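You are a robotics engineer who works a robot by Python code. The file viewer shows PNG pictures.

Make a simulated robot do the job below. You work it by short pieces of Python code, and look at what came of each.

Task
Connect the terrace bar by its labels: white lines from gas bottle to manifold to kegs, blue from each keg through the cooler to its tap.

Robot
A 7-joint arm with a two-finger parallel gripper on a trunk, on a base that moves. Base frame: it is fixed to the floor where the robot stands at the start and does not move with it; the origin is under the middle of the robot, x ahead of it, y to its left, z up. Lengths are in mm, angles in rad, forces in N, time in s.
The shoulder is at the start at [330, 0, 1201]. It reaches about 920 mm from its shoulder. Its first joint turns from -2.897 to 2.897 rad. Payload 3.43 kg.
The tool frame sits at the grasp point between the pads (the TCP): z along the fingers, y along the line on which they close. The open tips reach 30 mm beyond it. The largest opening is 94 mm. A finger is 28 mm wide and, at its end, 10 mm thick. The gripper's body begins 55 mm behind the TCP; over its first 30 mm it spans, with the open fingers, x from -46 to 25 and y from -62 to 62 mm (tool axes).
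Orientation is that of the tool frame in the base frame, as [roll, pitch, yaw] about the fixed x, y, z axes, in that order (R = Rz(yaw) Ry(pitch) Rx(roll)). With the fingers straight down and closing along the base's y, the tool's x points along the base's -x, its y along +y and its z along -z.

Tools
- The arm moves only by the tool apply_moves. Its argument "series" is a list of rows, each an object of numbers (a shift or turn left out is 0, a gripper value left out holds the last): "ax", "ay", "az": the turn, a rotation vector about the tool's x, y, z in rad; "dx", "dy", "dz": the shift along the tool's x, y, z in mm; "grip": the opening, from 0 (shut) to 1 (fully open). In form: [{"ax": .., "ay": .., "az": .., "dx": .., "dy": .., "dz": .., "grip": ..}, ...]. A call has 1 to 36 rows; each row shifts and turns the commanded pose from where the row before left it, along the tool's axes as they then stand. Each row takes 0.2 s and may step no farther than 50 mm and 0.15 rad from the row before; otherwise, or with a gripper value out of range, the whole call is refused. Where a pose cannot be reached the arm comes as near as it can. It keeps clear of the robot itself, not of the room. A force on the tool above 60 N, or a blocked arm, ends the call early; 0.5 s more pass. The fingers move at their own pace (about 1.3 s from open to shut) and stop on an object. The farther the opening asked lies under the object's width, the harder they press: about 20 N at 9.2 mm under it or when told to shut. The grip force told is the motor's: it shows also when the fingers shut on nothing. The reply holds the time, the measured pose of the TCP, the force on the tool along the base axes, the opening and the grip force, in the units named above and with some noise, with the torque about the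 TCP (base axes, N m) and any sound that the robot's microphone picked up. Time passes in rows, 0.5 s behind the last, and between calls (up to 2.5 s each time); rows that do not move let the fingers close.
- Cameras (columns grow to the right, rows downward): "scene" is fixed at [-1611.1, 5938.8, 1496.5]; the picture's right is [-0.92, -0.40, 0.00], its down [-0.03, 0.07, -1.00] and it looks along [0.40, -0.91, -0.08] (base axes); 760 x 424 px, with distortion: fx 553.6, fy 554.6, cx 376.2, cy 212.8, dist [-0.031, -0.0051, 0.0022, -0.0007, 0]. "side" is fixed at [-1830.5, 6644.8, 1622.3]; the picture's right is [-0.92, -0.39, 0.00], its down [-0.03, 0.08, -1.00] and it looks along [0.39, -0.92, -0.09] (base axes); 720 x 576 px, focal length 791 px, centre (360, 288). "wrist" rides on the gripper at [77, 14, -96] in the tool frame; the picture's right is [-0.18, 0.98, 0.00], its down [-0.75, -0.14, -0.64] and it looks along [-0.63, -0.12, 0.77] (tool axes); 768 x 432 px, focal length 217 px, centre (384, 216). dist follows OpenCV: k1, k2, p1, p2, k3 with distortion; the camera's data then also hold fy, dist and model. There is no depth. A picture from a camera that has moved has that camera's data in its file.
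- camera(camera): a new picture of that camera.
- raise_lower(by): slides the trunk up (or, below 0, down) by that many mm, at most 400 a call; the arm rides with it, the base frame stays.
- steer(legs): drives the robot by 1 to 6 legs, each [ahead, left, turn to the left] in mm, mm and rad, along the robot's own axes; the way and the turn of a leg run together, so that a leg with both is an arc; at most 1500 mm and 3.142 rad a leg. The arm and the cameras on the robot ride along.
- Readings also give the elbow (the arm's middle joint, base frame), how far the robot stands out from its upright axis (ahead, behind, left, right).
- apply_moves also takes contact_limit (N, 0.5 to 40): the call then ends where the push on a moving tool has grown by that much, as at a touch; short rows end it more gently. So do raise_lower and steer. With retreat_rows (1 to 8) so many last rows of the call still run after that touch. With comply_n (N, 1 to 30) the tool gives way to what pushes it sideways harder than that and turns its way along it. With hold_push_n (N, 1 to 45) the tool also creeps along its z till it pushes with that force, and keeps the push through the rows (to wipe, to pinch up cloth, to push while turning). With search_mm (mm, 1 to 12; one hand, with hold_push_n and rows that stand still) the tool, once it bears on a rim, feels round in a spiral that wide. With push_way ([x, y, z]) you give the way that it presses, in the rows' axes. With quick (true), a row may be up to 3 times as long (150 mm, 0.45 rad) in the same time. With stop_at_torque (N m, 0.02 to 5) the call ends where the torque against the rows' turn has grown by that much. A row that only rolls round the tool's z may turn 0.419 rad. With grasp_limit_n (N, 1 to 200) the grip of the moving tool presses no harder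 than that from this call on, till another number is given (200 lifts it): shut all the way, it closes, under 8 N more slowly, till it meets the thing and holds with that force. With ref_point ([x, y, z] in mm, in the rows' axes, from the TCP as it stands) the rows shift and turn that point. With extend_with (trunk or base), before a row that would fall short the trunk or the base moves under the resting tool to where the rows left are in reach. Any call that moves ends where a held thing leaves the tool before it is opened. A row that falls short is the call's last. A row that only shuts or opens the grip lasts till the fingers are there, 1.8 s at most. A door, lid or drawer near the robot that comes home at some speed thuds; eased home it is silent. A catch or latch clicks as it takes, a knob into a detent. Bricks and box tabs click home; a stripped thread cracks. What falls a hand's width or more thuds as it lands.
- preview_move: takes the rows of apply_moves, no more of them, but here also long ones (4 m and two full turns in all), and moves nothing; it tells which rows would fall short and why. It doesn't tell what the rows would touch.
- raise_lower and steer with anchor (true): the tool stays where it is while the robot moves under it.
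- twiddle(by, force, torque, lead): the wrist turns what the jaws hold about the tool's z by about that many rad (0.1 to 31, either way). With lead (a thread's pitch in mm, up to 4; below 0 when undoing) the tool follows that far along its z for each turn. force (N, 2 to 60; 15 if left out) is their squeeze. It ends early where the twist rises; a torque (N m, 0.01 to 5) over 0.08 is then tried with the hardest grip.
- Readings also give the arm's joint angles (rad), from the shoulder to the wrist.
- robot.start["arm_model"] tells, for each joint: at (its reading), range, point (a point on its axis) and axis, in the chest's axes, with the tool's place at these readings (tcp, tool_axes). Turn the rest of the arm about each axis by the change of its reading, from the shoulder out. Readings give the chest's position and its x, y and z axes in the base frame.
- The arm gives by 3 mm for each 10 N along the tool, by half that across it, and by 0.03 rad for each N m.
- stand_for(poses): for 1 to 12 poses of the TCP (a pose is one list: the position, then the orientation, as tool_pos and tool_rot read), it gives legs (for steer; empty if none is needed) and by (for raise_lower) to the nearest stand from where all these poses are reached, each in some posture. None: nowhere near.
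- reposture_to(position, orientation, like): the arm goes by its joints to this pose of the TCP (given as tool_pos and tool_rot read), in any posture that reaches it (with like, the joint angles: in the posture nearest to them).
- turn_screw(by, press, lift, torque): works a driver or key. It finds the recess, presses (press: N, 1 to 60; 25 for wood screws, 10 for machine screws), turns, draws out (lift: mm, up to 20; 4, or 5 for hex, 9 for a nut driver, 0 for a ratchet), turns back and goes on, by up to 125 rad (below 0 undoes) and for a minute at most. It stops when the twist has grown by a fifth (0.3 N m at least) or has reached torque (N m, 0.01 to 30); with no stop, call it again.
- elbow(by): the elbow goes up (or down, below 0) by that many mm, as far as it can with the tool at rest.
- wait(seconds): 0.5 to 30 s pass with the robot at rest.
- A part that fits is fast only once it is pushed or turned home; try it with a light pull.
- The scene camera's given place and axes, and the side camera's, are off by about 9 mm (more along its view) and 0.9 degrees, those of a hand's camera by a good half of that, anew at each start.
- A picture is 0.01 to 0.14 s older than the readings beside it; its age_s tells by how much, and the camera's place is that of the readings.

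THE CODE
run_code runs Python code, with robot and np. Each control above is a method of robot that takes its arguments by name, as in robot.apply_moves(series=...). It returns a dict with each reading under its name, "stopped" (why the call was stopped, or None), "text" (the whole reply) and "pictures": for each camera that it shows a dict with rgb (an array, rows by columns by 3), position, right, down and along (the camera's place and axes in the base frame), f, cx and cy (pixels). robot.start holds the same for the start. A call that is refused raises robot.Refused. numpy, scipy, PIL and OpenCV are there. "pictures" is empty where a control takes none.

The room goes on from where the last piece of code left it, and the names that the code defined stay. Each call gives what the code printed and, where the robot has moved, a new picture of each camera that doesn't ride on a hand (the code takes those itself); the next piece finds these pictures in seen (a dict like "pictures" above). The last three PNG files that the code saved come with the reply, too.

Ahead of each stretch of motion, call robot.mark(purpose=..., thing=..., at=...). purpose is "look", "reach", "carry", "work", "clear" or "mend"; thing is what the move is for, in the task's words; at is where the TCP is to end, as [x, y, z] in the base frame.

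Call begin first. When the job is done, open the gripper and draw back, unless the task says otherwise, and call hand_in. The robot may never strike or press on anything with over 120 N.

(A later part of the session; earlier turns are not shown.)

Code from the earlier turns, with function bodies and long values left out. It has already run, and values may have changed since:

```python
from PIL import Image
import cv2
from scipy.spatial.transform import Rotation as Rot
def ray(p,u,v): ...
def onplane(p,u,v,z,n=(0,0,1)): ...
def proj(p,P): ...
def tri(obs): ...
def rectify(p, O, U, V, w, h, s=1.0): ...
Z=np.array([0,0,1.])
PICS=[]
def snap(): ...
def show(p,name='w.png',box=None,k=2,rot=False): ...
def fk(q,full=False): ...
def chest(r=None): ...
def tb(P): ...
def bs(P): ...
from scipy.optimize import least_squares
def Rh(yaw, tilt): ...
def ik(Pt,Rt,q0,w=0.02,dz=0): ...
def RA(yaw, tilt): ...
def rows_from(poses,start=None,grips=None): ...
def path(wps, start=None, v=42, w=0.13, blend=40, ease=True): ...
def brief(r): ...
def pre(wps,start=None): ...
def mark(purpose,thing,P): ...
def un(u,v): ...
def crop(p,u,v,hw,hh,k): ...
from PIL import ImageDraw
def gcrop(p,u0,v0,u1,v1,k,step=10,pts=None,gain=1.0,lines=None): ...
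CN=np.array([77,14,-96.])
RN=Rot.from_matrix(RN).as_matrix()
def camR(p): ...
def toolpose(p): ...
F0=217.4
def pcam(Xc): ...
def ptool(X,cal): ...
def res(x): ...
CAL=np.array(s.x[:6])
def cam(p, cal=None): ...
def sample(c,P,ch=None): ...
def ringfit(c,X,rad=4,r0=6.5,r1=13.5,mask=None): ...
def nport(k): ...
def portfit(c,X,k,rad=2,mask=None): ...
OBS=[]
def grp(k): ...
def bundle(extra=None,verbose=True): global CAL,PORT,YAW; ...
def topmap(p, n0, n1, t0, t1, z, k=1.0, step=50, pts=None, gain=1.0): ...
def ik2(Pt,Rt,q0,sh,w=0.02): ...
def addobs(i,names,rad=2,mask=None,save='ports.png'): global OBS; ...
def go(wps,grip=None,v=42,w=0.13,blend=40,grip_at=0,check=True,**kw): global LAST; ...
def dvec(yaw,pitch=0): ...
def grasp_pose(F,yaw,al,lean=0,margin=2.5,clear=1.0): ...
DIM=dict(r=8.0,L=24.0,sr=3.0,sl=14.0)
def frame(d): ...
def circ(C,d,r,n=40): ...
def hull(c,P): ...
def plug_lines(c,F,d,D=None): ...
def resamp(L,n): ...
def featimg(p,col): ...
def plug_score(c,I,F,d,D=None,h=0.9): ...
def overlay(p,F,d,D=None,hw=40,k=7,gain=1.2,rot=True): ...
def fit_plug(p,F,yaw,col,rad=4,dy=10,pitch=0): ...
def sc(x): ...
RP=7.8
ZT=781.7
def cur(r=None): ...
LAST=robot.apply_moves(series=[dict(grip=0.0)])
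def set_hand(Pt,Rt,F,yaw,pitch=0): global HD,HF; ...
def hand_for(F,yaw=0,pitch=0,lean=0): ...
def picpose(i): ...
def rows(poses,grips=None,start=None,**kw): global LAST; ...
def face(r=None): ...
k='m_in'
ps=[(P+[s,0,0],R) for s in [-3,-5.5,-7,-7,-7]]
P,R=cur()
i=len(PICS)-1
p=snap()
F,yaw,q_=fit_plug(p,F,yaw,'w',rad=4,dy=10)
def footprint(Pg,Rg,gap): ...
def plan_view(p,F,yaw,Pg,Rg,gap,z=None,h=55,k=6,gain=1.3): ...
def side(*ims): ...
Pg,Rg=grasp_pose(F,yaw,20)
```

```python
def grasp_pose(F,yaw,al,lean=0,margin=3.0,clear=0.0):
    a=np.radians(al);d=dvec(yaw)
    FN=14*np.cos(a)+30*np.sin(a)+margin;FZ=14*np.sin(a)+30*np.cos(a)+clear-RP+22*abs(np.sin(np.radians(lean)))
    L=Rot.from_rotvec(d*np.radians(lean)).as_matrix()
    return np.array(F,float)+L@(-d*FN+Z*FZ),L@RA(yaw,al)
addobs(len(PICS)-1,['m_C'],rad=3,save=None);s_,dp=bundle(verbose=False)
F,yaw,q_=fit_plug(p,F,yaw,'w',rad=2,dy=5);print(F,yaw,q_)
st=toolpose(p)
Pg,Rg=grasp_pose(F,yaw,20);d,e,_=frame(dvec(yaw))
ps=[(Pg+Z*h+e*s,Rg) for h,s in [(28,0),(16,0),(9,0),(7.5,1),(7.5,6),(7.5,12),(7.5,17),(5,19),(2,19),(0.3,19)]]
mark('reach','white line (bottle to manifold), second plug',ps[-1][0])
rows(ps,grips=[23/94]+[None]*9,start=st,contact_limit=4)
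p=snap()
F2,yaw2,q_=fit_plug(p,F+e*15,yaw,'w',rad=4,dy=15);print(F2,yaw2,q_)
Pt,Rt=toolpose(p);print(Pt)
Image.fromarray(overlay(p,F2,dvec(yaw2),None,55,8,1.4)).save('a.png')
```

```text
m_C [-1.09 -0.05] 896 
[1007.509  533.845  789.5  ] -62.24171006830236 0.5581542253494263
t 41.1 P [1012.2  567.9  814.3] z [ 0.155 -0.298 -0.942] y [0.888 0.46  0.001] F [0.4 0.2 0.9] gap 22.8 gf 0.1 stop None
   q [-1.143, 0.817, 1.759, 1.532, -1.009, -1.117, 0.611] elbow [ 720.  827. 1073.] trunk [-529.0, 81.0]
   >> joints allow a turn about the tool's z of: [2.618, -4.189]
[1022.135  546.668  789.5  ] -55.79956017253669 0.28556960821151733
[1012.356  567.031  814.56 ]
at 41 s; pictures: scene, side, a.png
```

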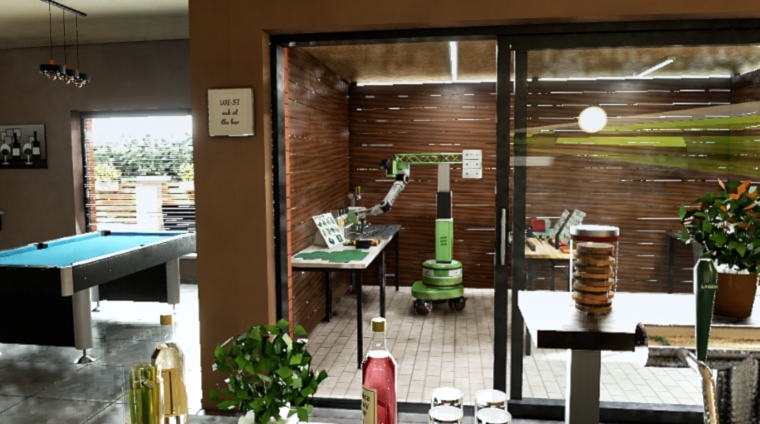

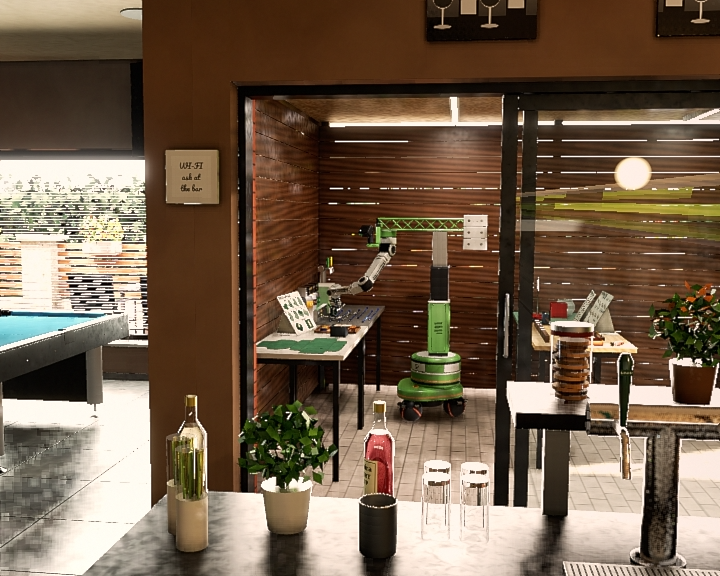

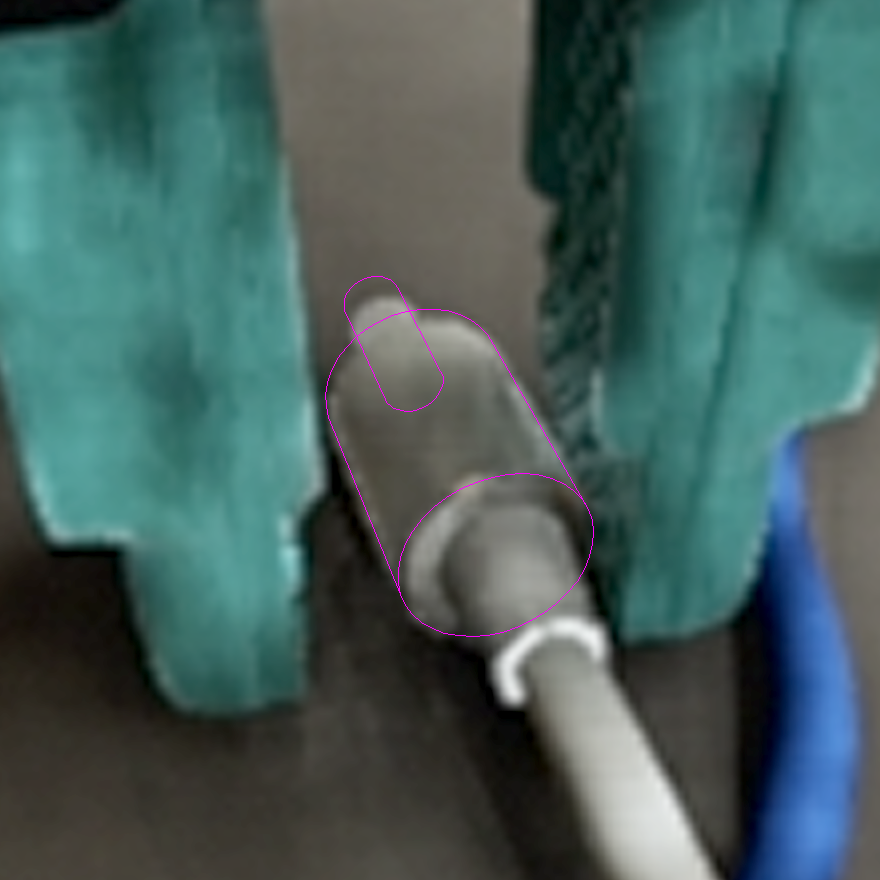

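```python
DIM.update(sl=12.5)
F2=F2-dvec(yaw2)*0.7
Pg,Rg=grasp_pose(F2,yaw+2,20,clear=0.3);print(Pg-Pt)
rows([(Pg,Rg),(Pg,Rg)],grips=[None,0.0],start=(Pt,Rt))
p=snap();GRASP_PIC=p;Pt,Rt=toolpose(p)
set_hand(Pg,Rg,F2,yaw+2)
def handview(p,hw=50,k=7,gain=1.5):
    Pt,Rt=toolpose(p);return overlay(p,Pt+Rt@HF,Rt@HD,None,hw,k,gain)
Image.fromarray(handview(p)).save('a.png')
```

```text
[-3.726  3.149  0.419]
t 42.0 P [1007.3  569.8  814.3] z [ 0.178 -0.3   -0.937] y [0.868 0.497 0.006] F [ 0.2 -0.4  0.2] gap 14.0 gf 20.1 stop None
   q [-1.176, 0.817, 1.784, 1.559, -0.991, -1.096, 0.562] elbow [ 712.  828. 1076.] trunk [-529.0, 81.0]
   >> joints allow a turn about the tool's z of: [2.793, -4.189]
hand [-16.109   0.     32.977] alpha 20.0 FN 26.4 margin 3.0 FZ 25.5
at 42 s; pictures: scene, side, a.png
```

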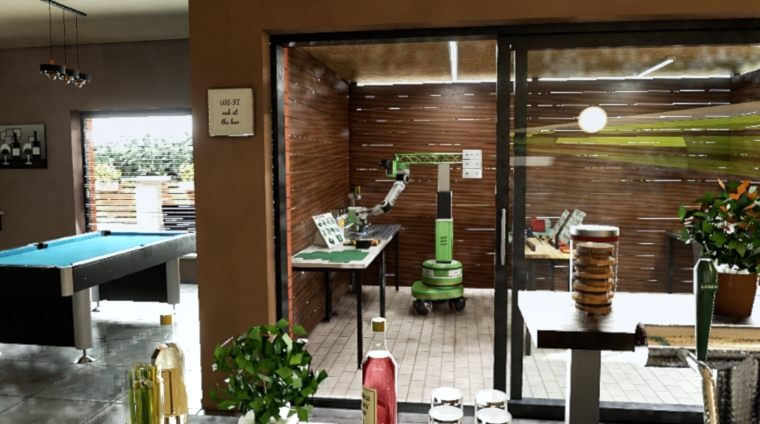

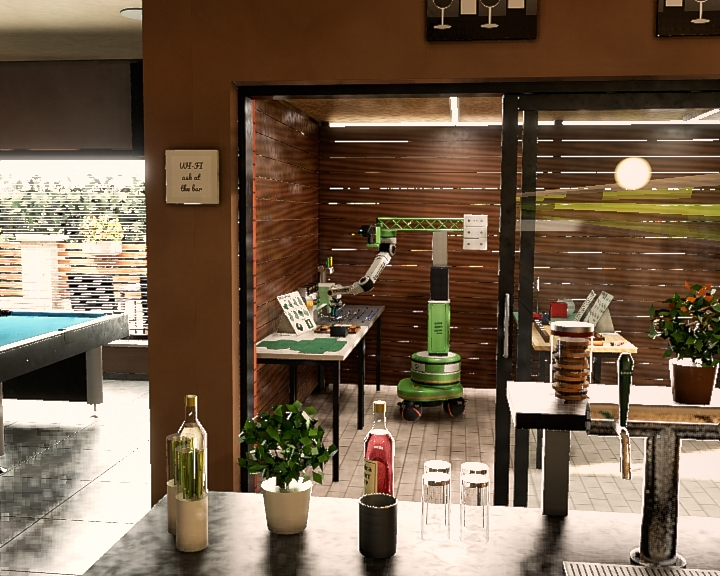

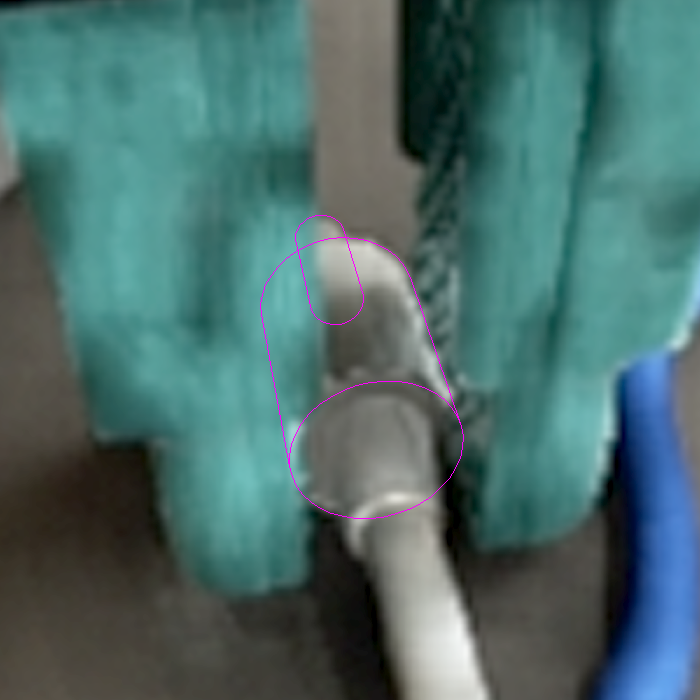

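```python
DIM.update(L=24.0,bl=12.0,br0=5.5,br1=4.2)
def plug_lines(c,F,d,D=None):
    D=D or DIM;F=np.array(F,float);d=np.array(d,float)
    b=hull(c,np.vstack([circ(F,d,D['r']),circ(F-d*D['L'],d,D['r'])]))
    s=hull(c,np.vstack([circ(F,d,D['sr']),circ(F+d*D['sl'],d,D['sr'])]))
    bk=proj(c,circ(F-d*D['L'],d,D['r']))[0];bt=proj(c,circ(F-d*(D['L']+D['bl']),d,D['br1']))[0]
    return [np.vstack([x,x[:1]]) for x in (b,s,bk,bt)]
Image.fromarray(np.hstack([overlay(PICS[5],[1016.35,794.6,789.5],dvec(92.5),None,30,12),overlay(PICS[6],[1016.35,794.6,789.5],dvec(92.5),None,30,12)])).save('a.png')
print(len(PICS))
Image.fromarray(np.hstack([gcrop(PICS[j],362,150,402,210,12,5,gain=1.6) for j in (7,8,len(PICS)-1)])).save('b.png')
```

```text
15
at 42 s; pictures: a.png, b.png
```

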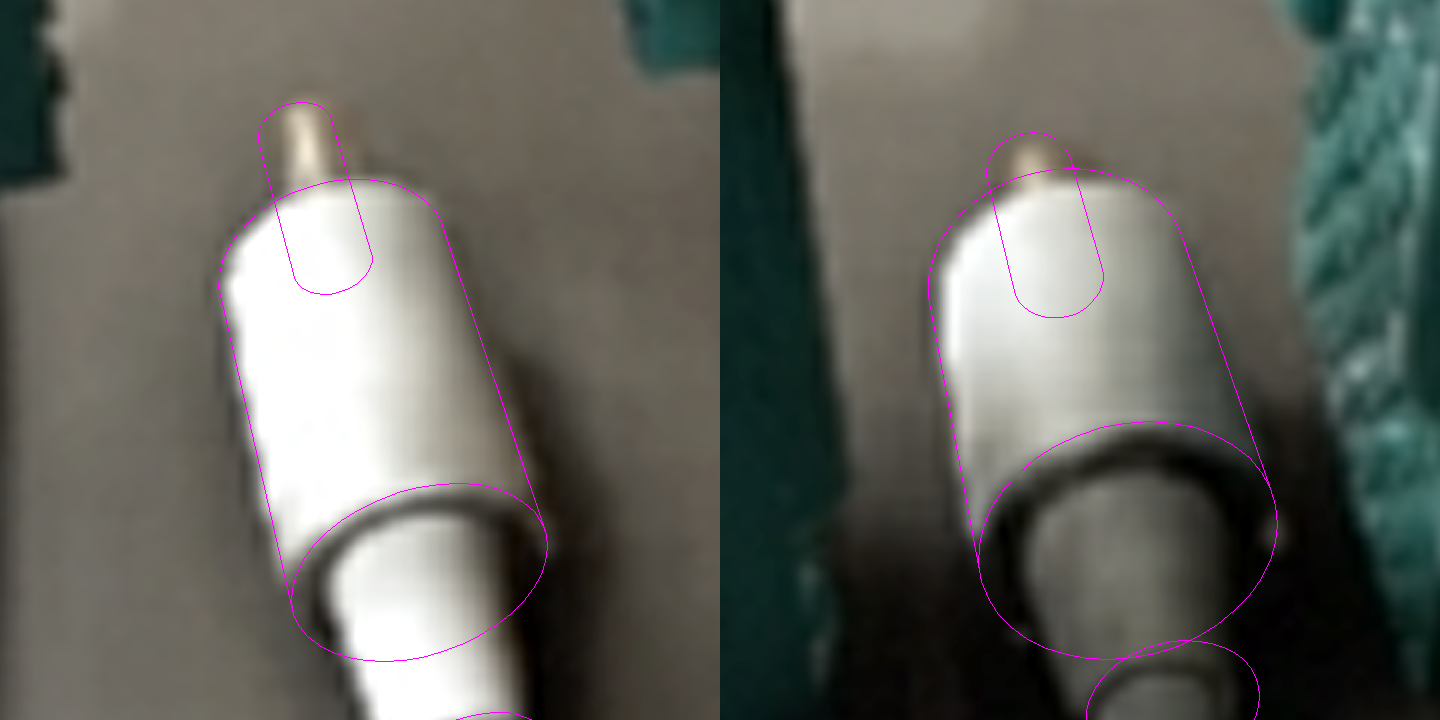

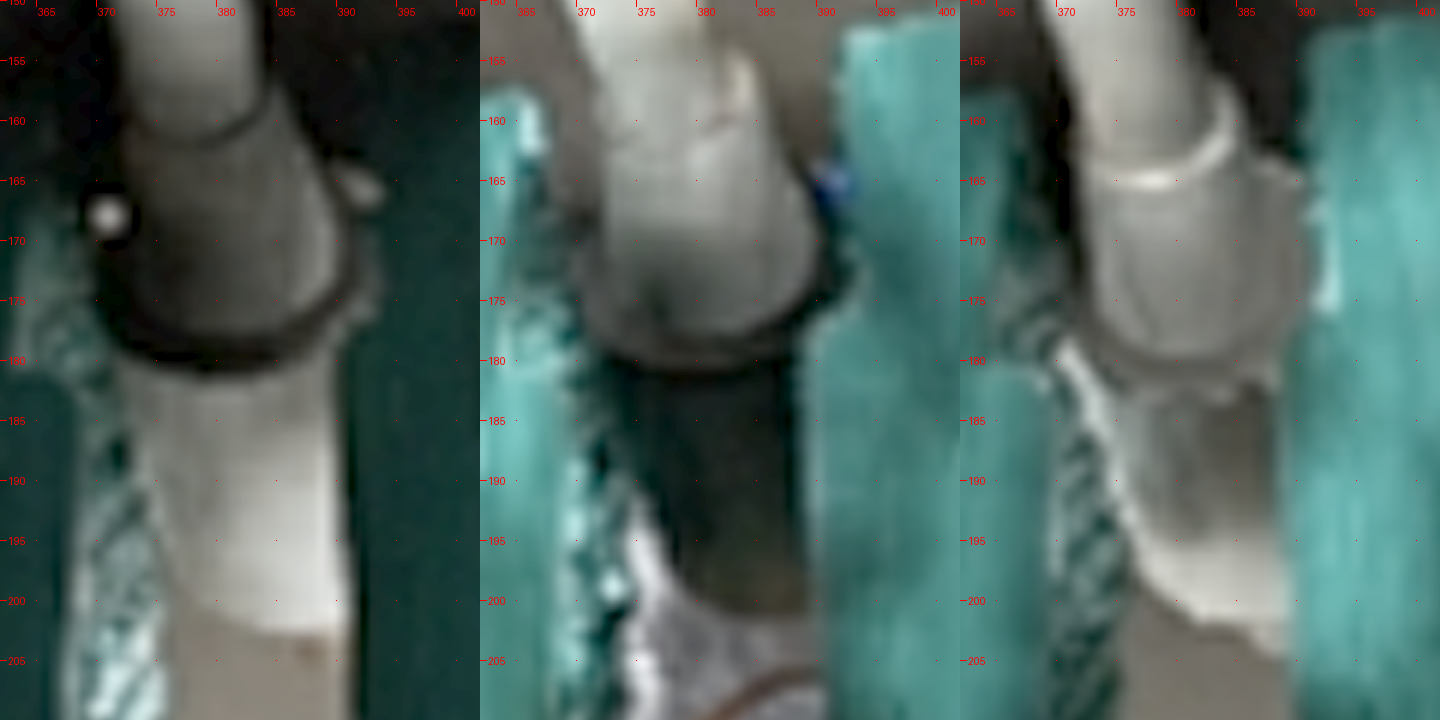

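```python
DIM.update(L=24.5,bl=12.7,br1=3.9,r=7.7)
def tool_cam():
    Rc_=RN@Rot.from_rotvec(CAL[3:]).as_matrix()
    return dict(position=CN+CAL[:3],f=F0,cx=383.5,cy=215.5,right=Rc_[:,0],down=Rc_[:,1],along=Rc_[:,2])
def toprows(hf,al):
    a=np.radians(al);d=np.array([-np.cos(a),0,np.sin(a)]);c=tool_cam();o=[]
    e=np.array([0,1.,0]);f=np.cross(d,e);an=np.linspace(0,2*np.pi,90)
    for s,r_ in ((0,DIM['r']),(DIM['L'],DIM['r']),(DIM['L']+DIM['bl'],DIM['br1'])):
        o.append(proj(c,hf-d*s+r_*(np.cos(an)[:,None]*e+np.sin(an)[:,None]*f))[0][:,1].max())
    return np.array(o)
ROWOFF=np.array([202.3,181.2,162.7])-toprows(np.array([-16.56,0,33.02]),20.3);print(ROWOFF)
def inhand(rowsm,sz=0.4,sx=1.5):
    global HF,HD
    al0=np.degrees(np.arctan2(HD[2],-HD[0]));up=-np.array([HD[2],0,-HD[0]]);h0=HF.copy();d0=HD.copy()
    f=lambda x:np.r_[np.nan_to_num((toprows(h0+d0*x[0]+up*x[1],al0+x[2])+ROWOFF-rowsm)/0.35),x[0]/sx,x[1]/sz,x[2]/10]
    s=least_squares(f,np.zeros(3));x=s.x;print('fwd,up,nose down',x,'res',s.fun[:3]*.35)
    HF=h0+d0*x[0]+up*x[1];a=np.radians(al0+x[2]);HD=np.array([-np.cos(a),0,np.sin(a)])
    print('alpha',round(al0+x[2],1),'FN',round(HF@HD,1),'margin',round(HF@HD-14*np.cos(a)-30*np.sin(a),1))
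inhand([202.0,182.7,165.7])
P,R=cur();k='bottle';Pp,Rp=hand_for(PORT[k]-[12.5+20,0,0]);print(Pp)
wp=[(P+[-10,10,50],R),(np.array([985,700,960.]),RA(-40,22)),(np.array([1030,930,1030.]),RA(-5,23)),(Pp,Rp)]
pre(wp)
mark('carry','white line to gas bottle GAS OUT',Pp)
go(wp,v=35)
p=snap();show(p,rot=True)
Image.fromarray(side(handview(p),gcrop(p,362,150,402,210,12,5,gain=1.6))).save('a.png')
```

```text
[-0.364  0.273  1.364]
fwd,up,nose down [-0.186 -0.083  4.168] res [-0.049  0.341 -0.243]
alpha 24.2 FN 28.0 margin 3.0
[1097.71   969.767 1027.065]
15 every row is in reach
t 46.1 P [1098.6  972.  1026.9] z [ 0.405  0.004 -0.914] y [-0.004  1.     0.002] F [-0.4 -0.8  0.2] gap 13.9 gf 19.9 stop None
   q [-1.361, 1.162, 1.299, 1.206, -1.182, -1.25, 0.227] elbow [ 687.  930. 1198.] trunk [-529.0, 81.0]
   >> joints allow a turn about the tool's z of: [2.793, -3.491]
at 46 s; pictures: scene, side, w.png, a.png
```

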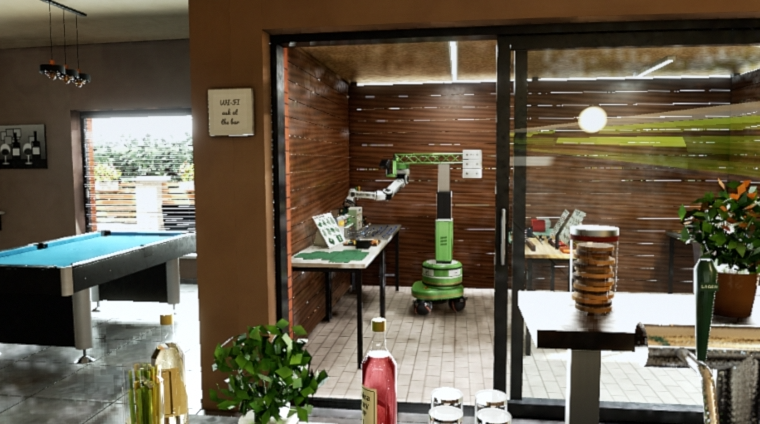

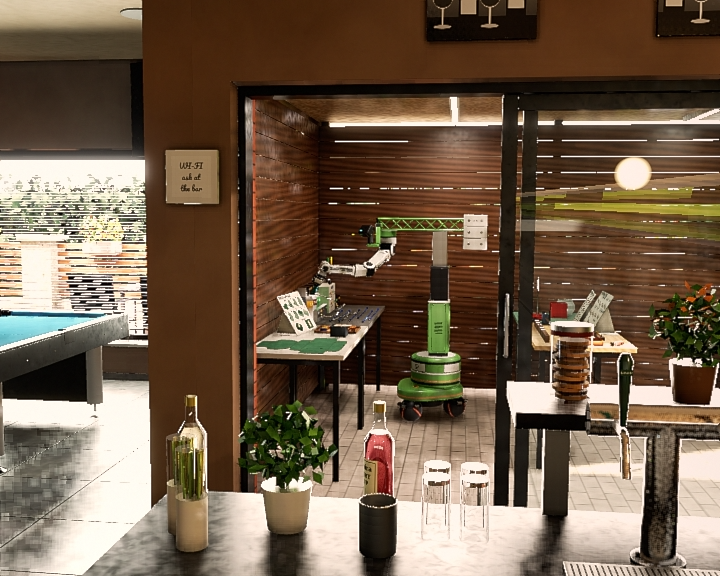

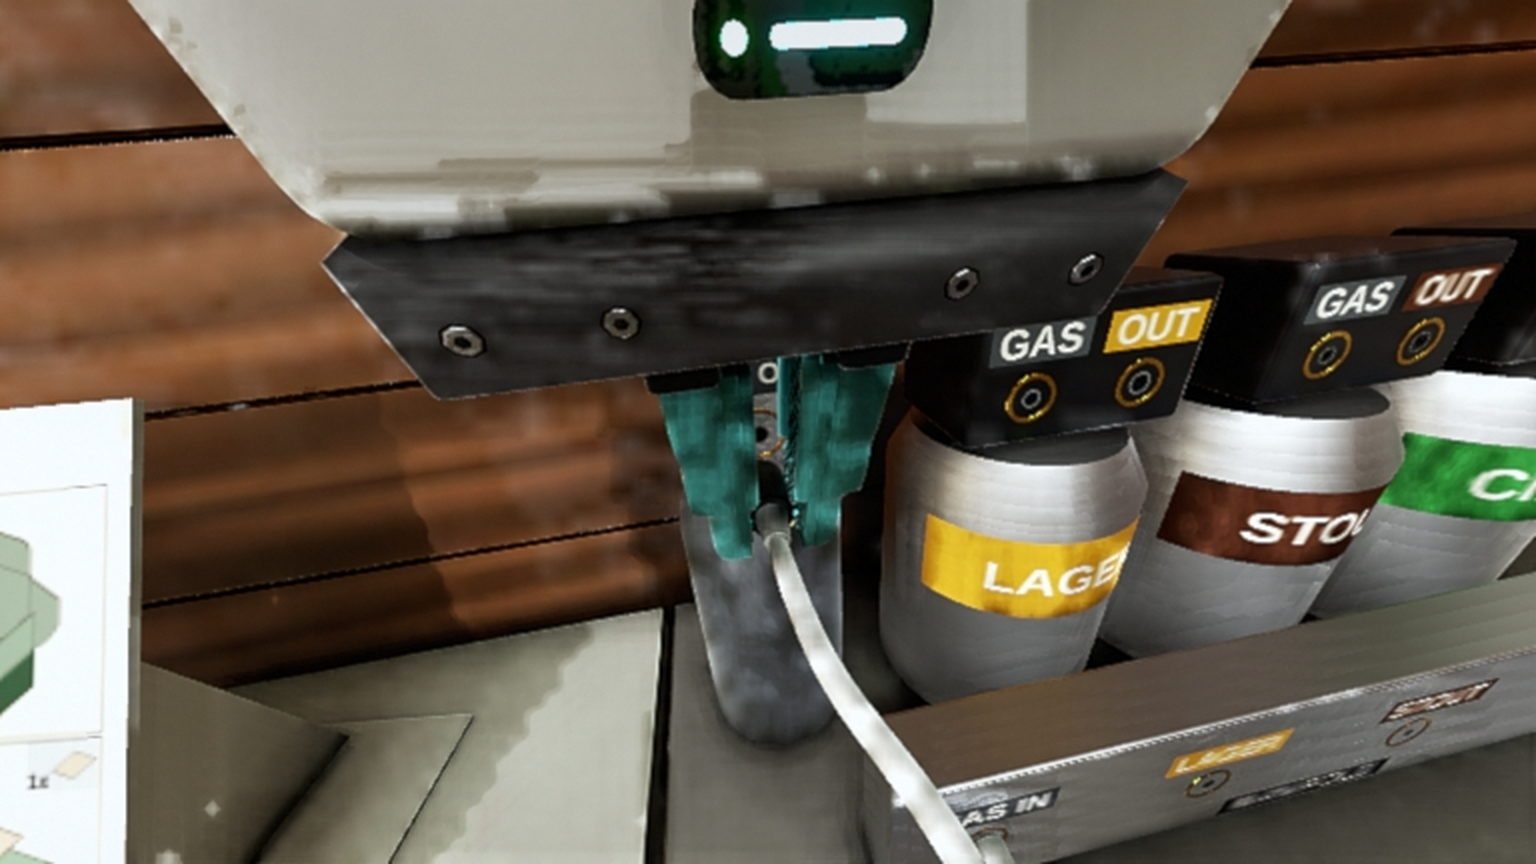

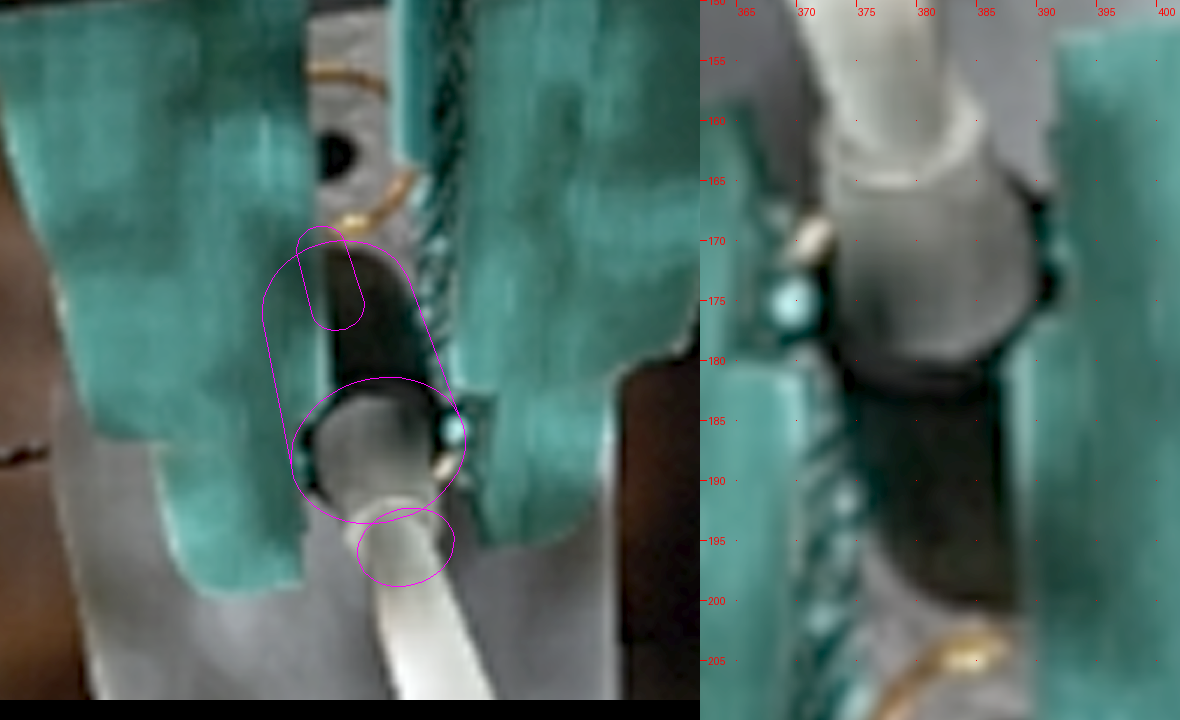

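```python
i=len(PICS)-1
addobs(i,['kL_gas','kL_out','kS_gas','kS_out'],rad=3,save=None)
addobs(i,['bottle'],rad=3,mask=lambda a:(np.cos(a)<0.1)&(np.abs(np.sin(a))>0.45),save=None)
s_,dp=bundle();st=picpose(i);print(dp[i],st[0]+st[1]@HF,st[1]@HD)
def portview(p,k,i=None,h=22,kk=12):
    c=cam(p);X=PORT[k]
    a=rectify(c,X+[0,h,h],[0,-1,0],[0,0,-1],2*h*kk,2*h*kk,1/kk);a=(255*(a/255.)**(1/1.4)).astype('u1')
    if i is not None:
        uv=[o[2] for o in OBS if o[0]==i and o[1]==k]
        if uv:
            Y=onplane(c,*uv[0],X[0],(1,0,0))-X
            for r_ in (3.5,11.5): cv2.circle(a,(int((h-Y[1])*kk),int((h-Y[2])*kk)),int(r_*kk),(255,0,255),1)
    cv2.drawMarker(a,(h*kk,h*kk),(0,255,0),cv2.MARKER_CROSS,12,1)
    return a
Image.fromarray(side(portview(p,'bottle',i),portview(p,'kL_gas',i))).save('a.png')
```

```text
kL_gas [0.19 1.01] 644 
kL_out [0.16 0.88] 455 
kS_gas [0.11 1.12] 656 
kS_out [-0.21  1.32] 451 
bottle [-1.61  0.12] 1273 
cal [-6.353 -1.873  0.876 -0.003  0.011  0.002] sd [0.34  0.247 0.483 0.001 0.001 0.001] yaw -0.0007573781768528236 rms 0.07244136575380467 sd n [  1.286   0.916   0.767   1.532 100.      3.551] sd z [0.75  0.593 0.558 0.995 1.306 2.821]
bottle [1156.   968.4 1004.2]
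cin_C [1073.4  205.4  920.8]
cin_L [1073.4  280.3  920.8]
cin_S [1073.5  355.1  920.8]
cout_C [1073.3  140.4  831.1]
cout_L [1073.4  215.3  831.1]
cout_S [1073.4  290.3  831.1]
kC_gas [1154.8  535.9 1003.2]
kC_out [1154.8  481.9 1003.2]
kL_gas [1155.1  845.6 1003.2]
kL_out [1155.   791.7 1003.2]
kS_gas [1154.9  690.8 1003.2]
kS_out [1154.9  636.6 1003.2]
m_C [1075.1  548.8  825.1]
m_L [1075.2  778.7  825.1]
m_S [1075.2  663.8  825.1]
m_in [1075.3  893.4  825.1]
t_C [1072.8    1.5  831.4]
t_L [1072.7 -157.   831.4]
t_S [1072.7  -78.5  831.4]
[-0.033  0.03  -0.504 -0.001  0.     0.   ] [1125.402  971.773 1002.472] [ 1.     0.003 -0.006]
at 46 s; pictures: a.png
```

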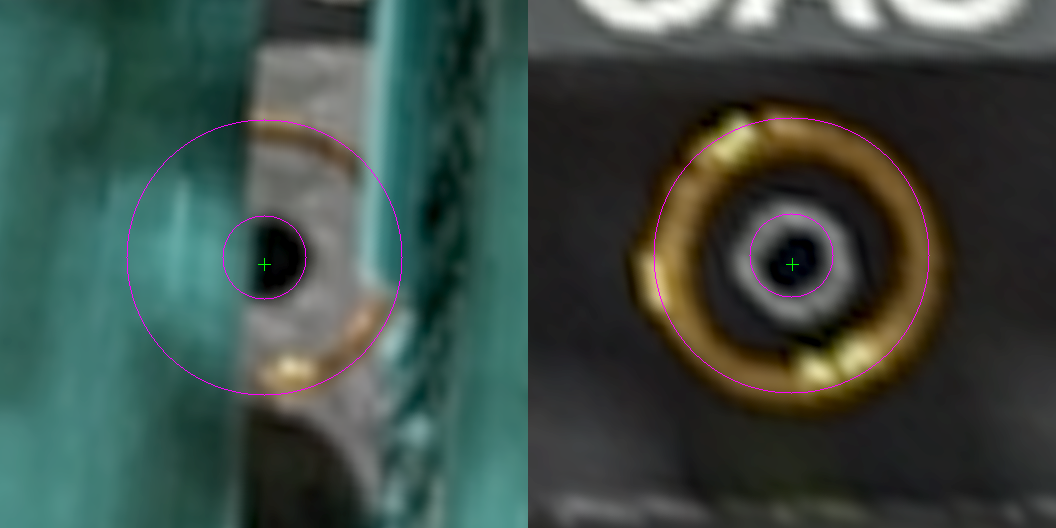

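```python
def insert(k,st,off=(0,0),fmax=18,lean=0):
    global HF
    tgt=PORT[k]+[0,off[0],off[1]]
    s0=tgt[0]-(st[0]+st[1]@HF)[0]
    ss=[s for s in [40,33,26,20] if s<s0-3]+[16.5,14.5,13,11.5,10,8.5,7,5.5,4,2.5]
    ps=[hand_for(tgt-[s,0,0],lean=lean) for s in ss]
    mark('work','plug into '+NAME[k],hand_for(tgt)[0])
    r=rows(ps,start=st,contact_limit=5.5)
    dep=(face()-tgt);print('stage 1: face',np.round(dep,1))
    if dep[0]<-8.5: print('NOT IN');return False
    return press(k,fmax)
def press(k,fmax=18,over=4.0):
    P,R=cur();Fo=tb(LAST['ft_force']);dep=(face()-PORT[k])[0]
    lat=np.r_[0,np.clip(Fo[1:]*0.2,-1,1)]
    n=int(np.ceil((over-dep)/1.3))
    r=rows([(P+lat+[s,0,0],R) for s in np.linspace(0,over-dep,n+1)[1:]],contact_limit=fmax)
    print('stage 2: face',np.round(face()-PORT[k],1))
    return 'snap' in r['text'] or 'click' in r['text']
def pull(k,want=5.5):
    P,R=cur();f=tb(LAST['ft_force'])[0];s=(want-f)/3.0
    r=rows([(P-[s*.6,0,0],R)]+[(P-[s,0,0],R)]*3)
    f=tb(r['ft_force'])[0];print('pull',round(f,1),'face',np.round(face()-PORT[k],1));return f
NAME={'bottle':'gas bottle GAS OUT','m_in':'manifold GAS IN'}
for c_,nm in dict(L='LAGER',S='STOUT',C='CIDER').items():
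    NAME.update({'m_'+c_:'manifold '+nm,f'k{c_}_gas':nm+' keg GAS',f'k{c_}_out':nm+' keg OUT','cin_'+c_:'cooler FROM KEGS '+nm,'cout_'+c_:'cooler TO TAPS '+nm,'t_'+c_:nm+' tap'})
HF[1]=0.4
ok=insert('bottle',st)
if ok: pull('bottle')
p=snap();Image.fromarray(handview(p)).save('a.png')
```

```text
t 48.3 P [1112.5  966.1 1029.1] z [ 0.41   0.003 -0.912] y [-0.004  1.     0.001] F [-1.7  0.6  2.3] gap 13.9 gf 20.1 stop stopped in row 7: the force on the tool changed by as much as was asked; the commanded pose now lies on the row's line, as far along as the tool got
   q [-1.318, 1.183, 1.302, 1.162, -1.196, -1.234, 0.22] elbow [ 704.  928. 1200.] trunk [-530.0, 80.0]
   >> joints allow a turn about the tool's z of: [2.793, -3.491]
   >> stopped in row 7: the force on the tool changed by as much as was asked; the commanded pose now lies on the row's line, as far along as the tool got
stage 1: face [-15.5  -1.7   1.3]
NOT IN
at 48 s; pictures: scene, side, a.png
```

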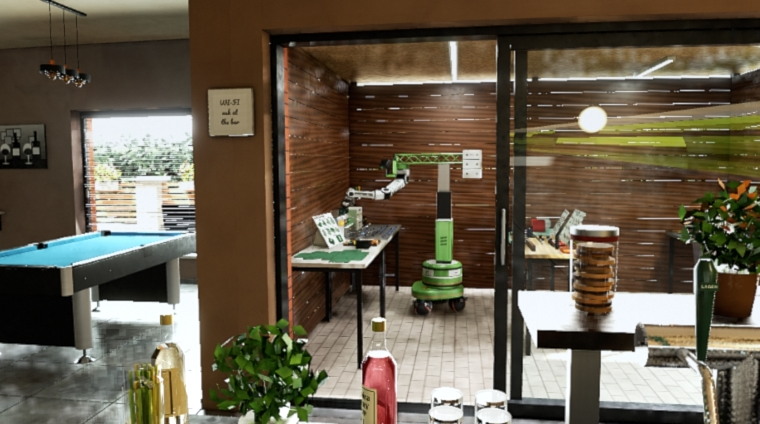

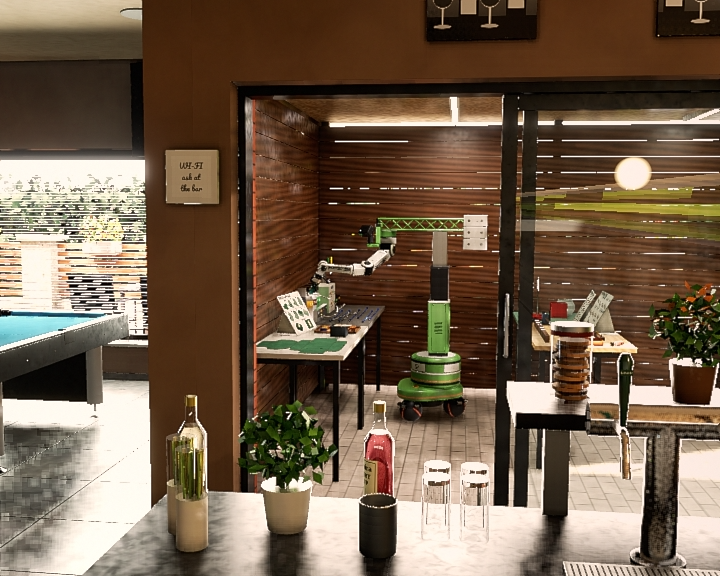

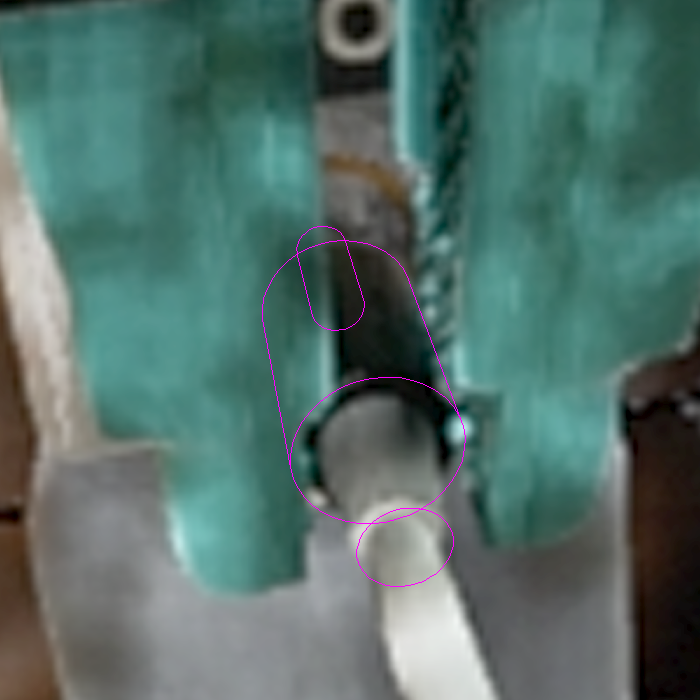

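```python
i=len(PICS)-1
addobs(i,['kL_gas','kL_out','kS_gas','kS_out'],rad=3,save=None)
s_,dp=bundle(verbose=False);st=picpose(i);print(dp[i],st[0]+st[1]@HF-PORT['bottle'],st[1]@HD,PORT['bottle'])
Image.fromarray(side(portview(p,'bottle'),gcrop(p,362,150,402,220,12,5,gain=1.8),gcrop(PICS[i-1],362,150,402,220,12,5,gain=1.8))).save('a.png')
print(LAST['torque'])
```

```text
kL_gas [-1.02 -0.14] 920 
kL_out [-1.03 -0.08] 443 
kS_gas [-1.3   0.03] 508 
kS_out [-1.07 -0.06] 476 
[ 0.185  0.386 -0.08  -0.    -0.     0.   ] [-14.462  -0.277   1.382] [ 1.     0.005 -0.003] [1155.76   968.201 1004.28 ]
[0.03, -0.07, 0.1]
at 48 s; pictures: a.png
```

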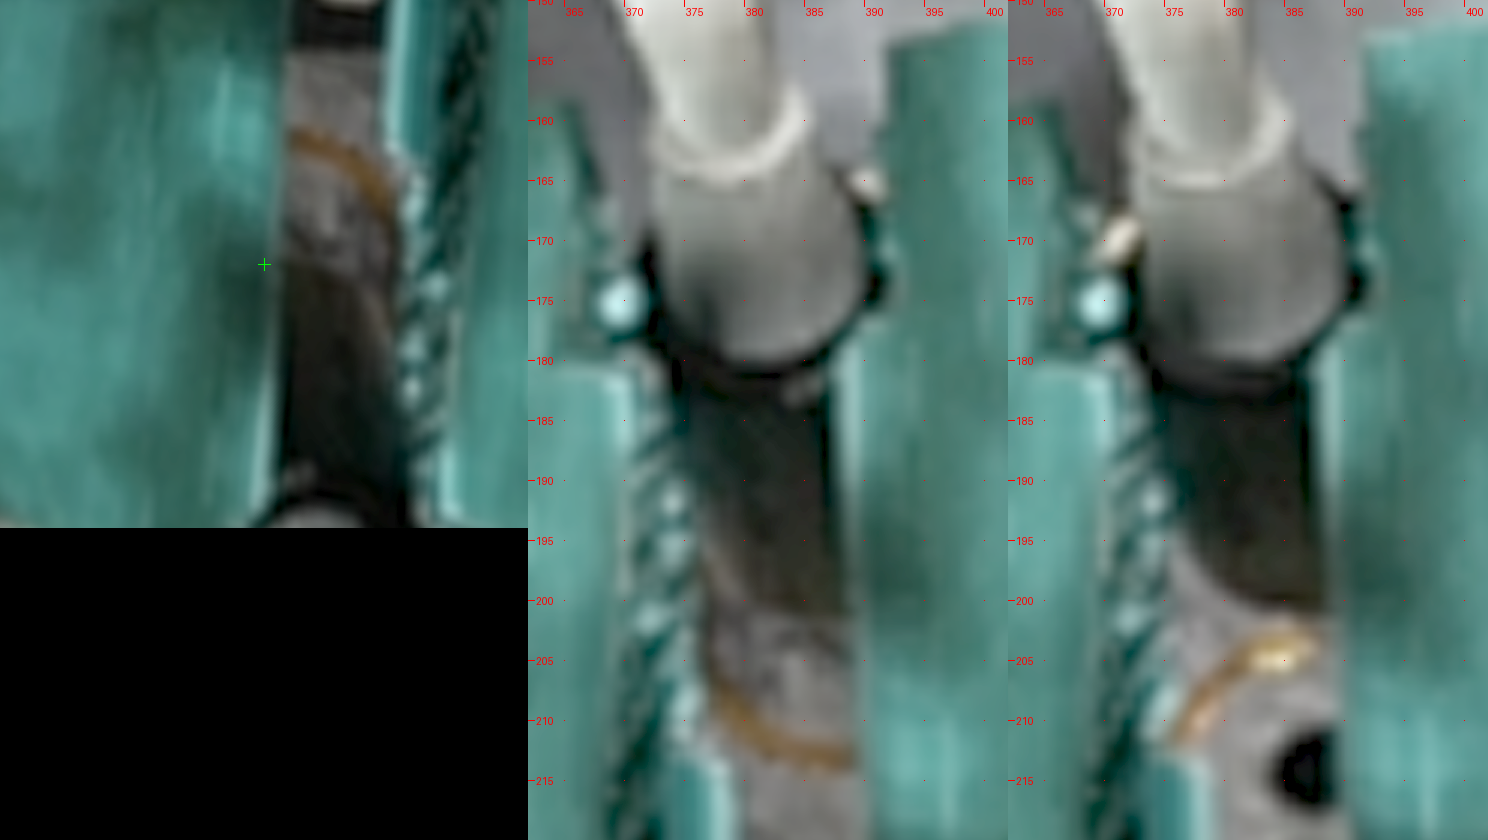

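```python
def search(k,mm=3,f=13):
    global LAST
    P,R=cur()
    LAST=robot.apply_moves(series=[{}]*2,hold_push_n=f,search_mm=mm,push_way=[float(x) for x in R.T@np.array([1.,0,0])]);brief(LAST)
    print('face',np.round(face()-PORT[k],1));return 'snap' in LAST['text']
ok=search('bottle')
p=snap();Pt,Rt=toolpose(p);print(Pt+Rt@HF-PORT['bottle'])
Image.fromarray(side(handview(p),gcrop(p,362,150,402,210,12,5,gain=1.8))).save('a.png')
```

```text
t 51.7 P [1122.3  969.3 1031.3] z [ 0.358 -0.022 -0.934] y [ 0.011  1.    -0.019] F [-3.2  1.5  1.4] gap 13.9 gf 20.2 stop stopped in row 2: it sank and bears again, or is held from two sides; the commanded pose is now the measured one
   q [-1.257, 1.21, 1.281, 1.063, -1.229, -1.281, 0.267] elbow [ 721.  922. 1214.] trunk [-529.0, 81.0]
   >> mean force: [-6.42, -1.06, 2.64]
   >> joints allow a turn about the tool's z of: [2.618, -3.316]
   >> the tool went since the first touch: [6.4, 2.5, 2.2]
   >> stopped in row 2: it sank and bears again, or is held from two sides; the commanded pose is now the measured one
face [-6.8  0.8  1.9]
[-6.154 -0.222  1.837]
at 52 s; pictures: scene, side, a.png
```

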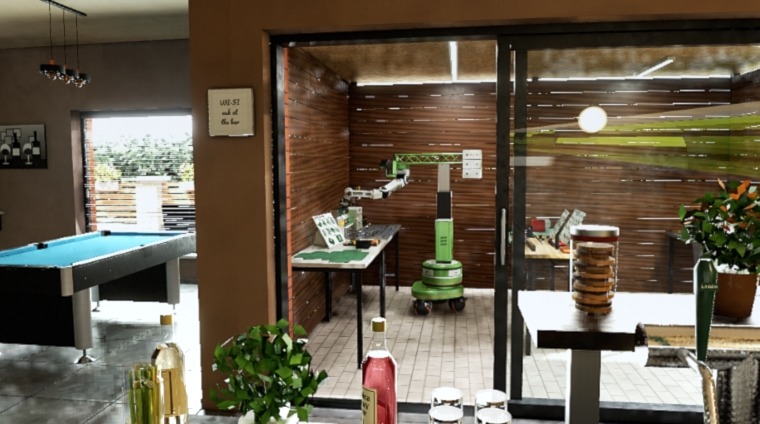

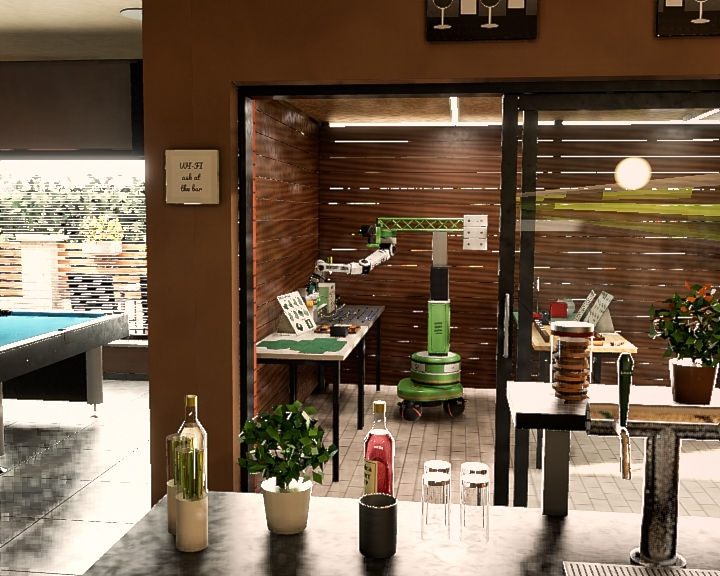

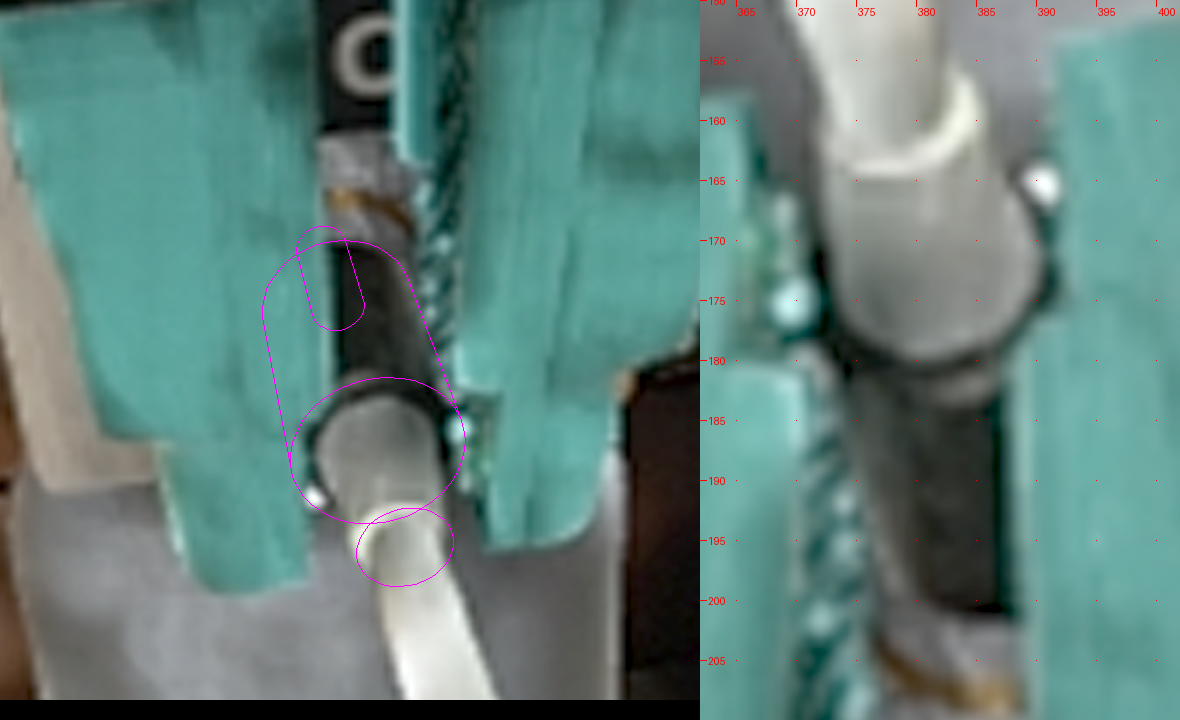

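```python
ok=press('bottle',18,over=4.5)
if ok: pull('bottle')
p=snap();Pt,Rt=toolpose(p);print(Pt+Rt@HF-PORT['bottle'])
Image.fromarray(side(handview(p),gcrop(p,362,150,402,210,12,5,gain=1.8))).save('a.png')
```

```text
t 54.2 P [1126.9  969.6 1033. ] z [ 0.343 -0.026 -0.939] y [ 0.013  1.    -0.023] F [-4.3 -0.7  0.3] gap 13.9 gf 20.2 stop stopped in row 9: the force on the tool changed by as much as was asked; the commanded pose now lies on the row's line, as far along as the tool got
   q [-1.23, 1.215, 1.271, 1.025, -1.23, -1.295, 0.281] elbow [ 735.  922. 1213.] trunk [-529.0, 81.0]
   >> joints allow a turn about the tool's z of: [2.618, -3.316]
   >> heard: snap
   >> stopped in row 9: the force on the tool changed by as much as was asked; the commanded pose now lies on the row's line, as far along as the tool got
stage 2: face [-2.6  0.9  3.2]
t 55.0 P [1125.9  969.5 1030.7] z [ 0.362 -0.022 -0.932] y [ 0.011  1.    -0.019] F [ 4.   1.6 -1.9] gap 13.9 gf 19.9 stop None
   q [-1.246, 1.204, 1.271, 1.049, -1.223, -1.278, 0.274] elbow [ 727.  921. 1212.] trunk [-529.0, 81.0]
   >> mean force: [4.27, 3.1, -2.19]
   >> joints allow a turn about the tool's z of: [2.618, -3.316]
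pull 4.0 face [-3.   0.9  1.4]
[-2.986  1.087  1.769]
at 55 s; pictures: scene, side, a.png
```

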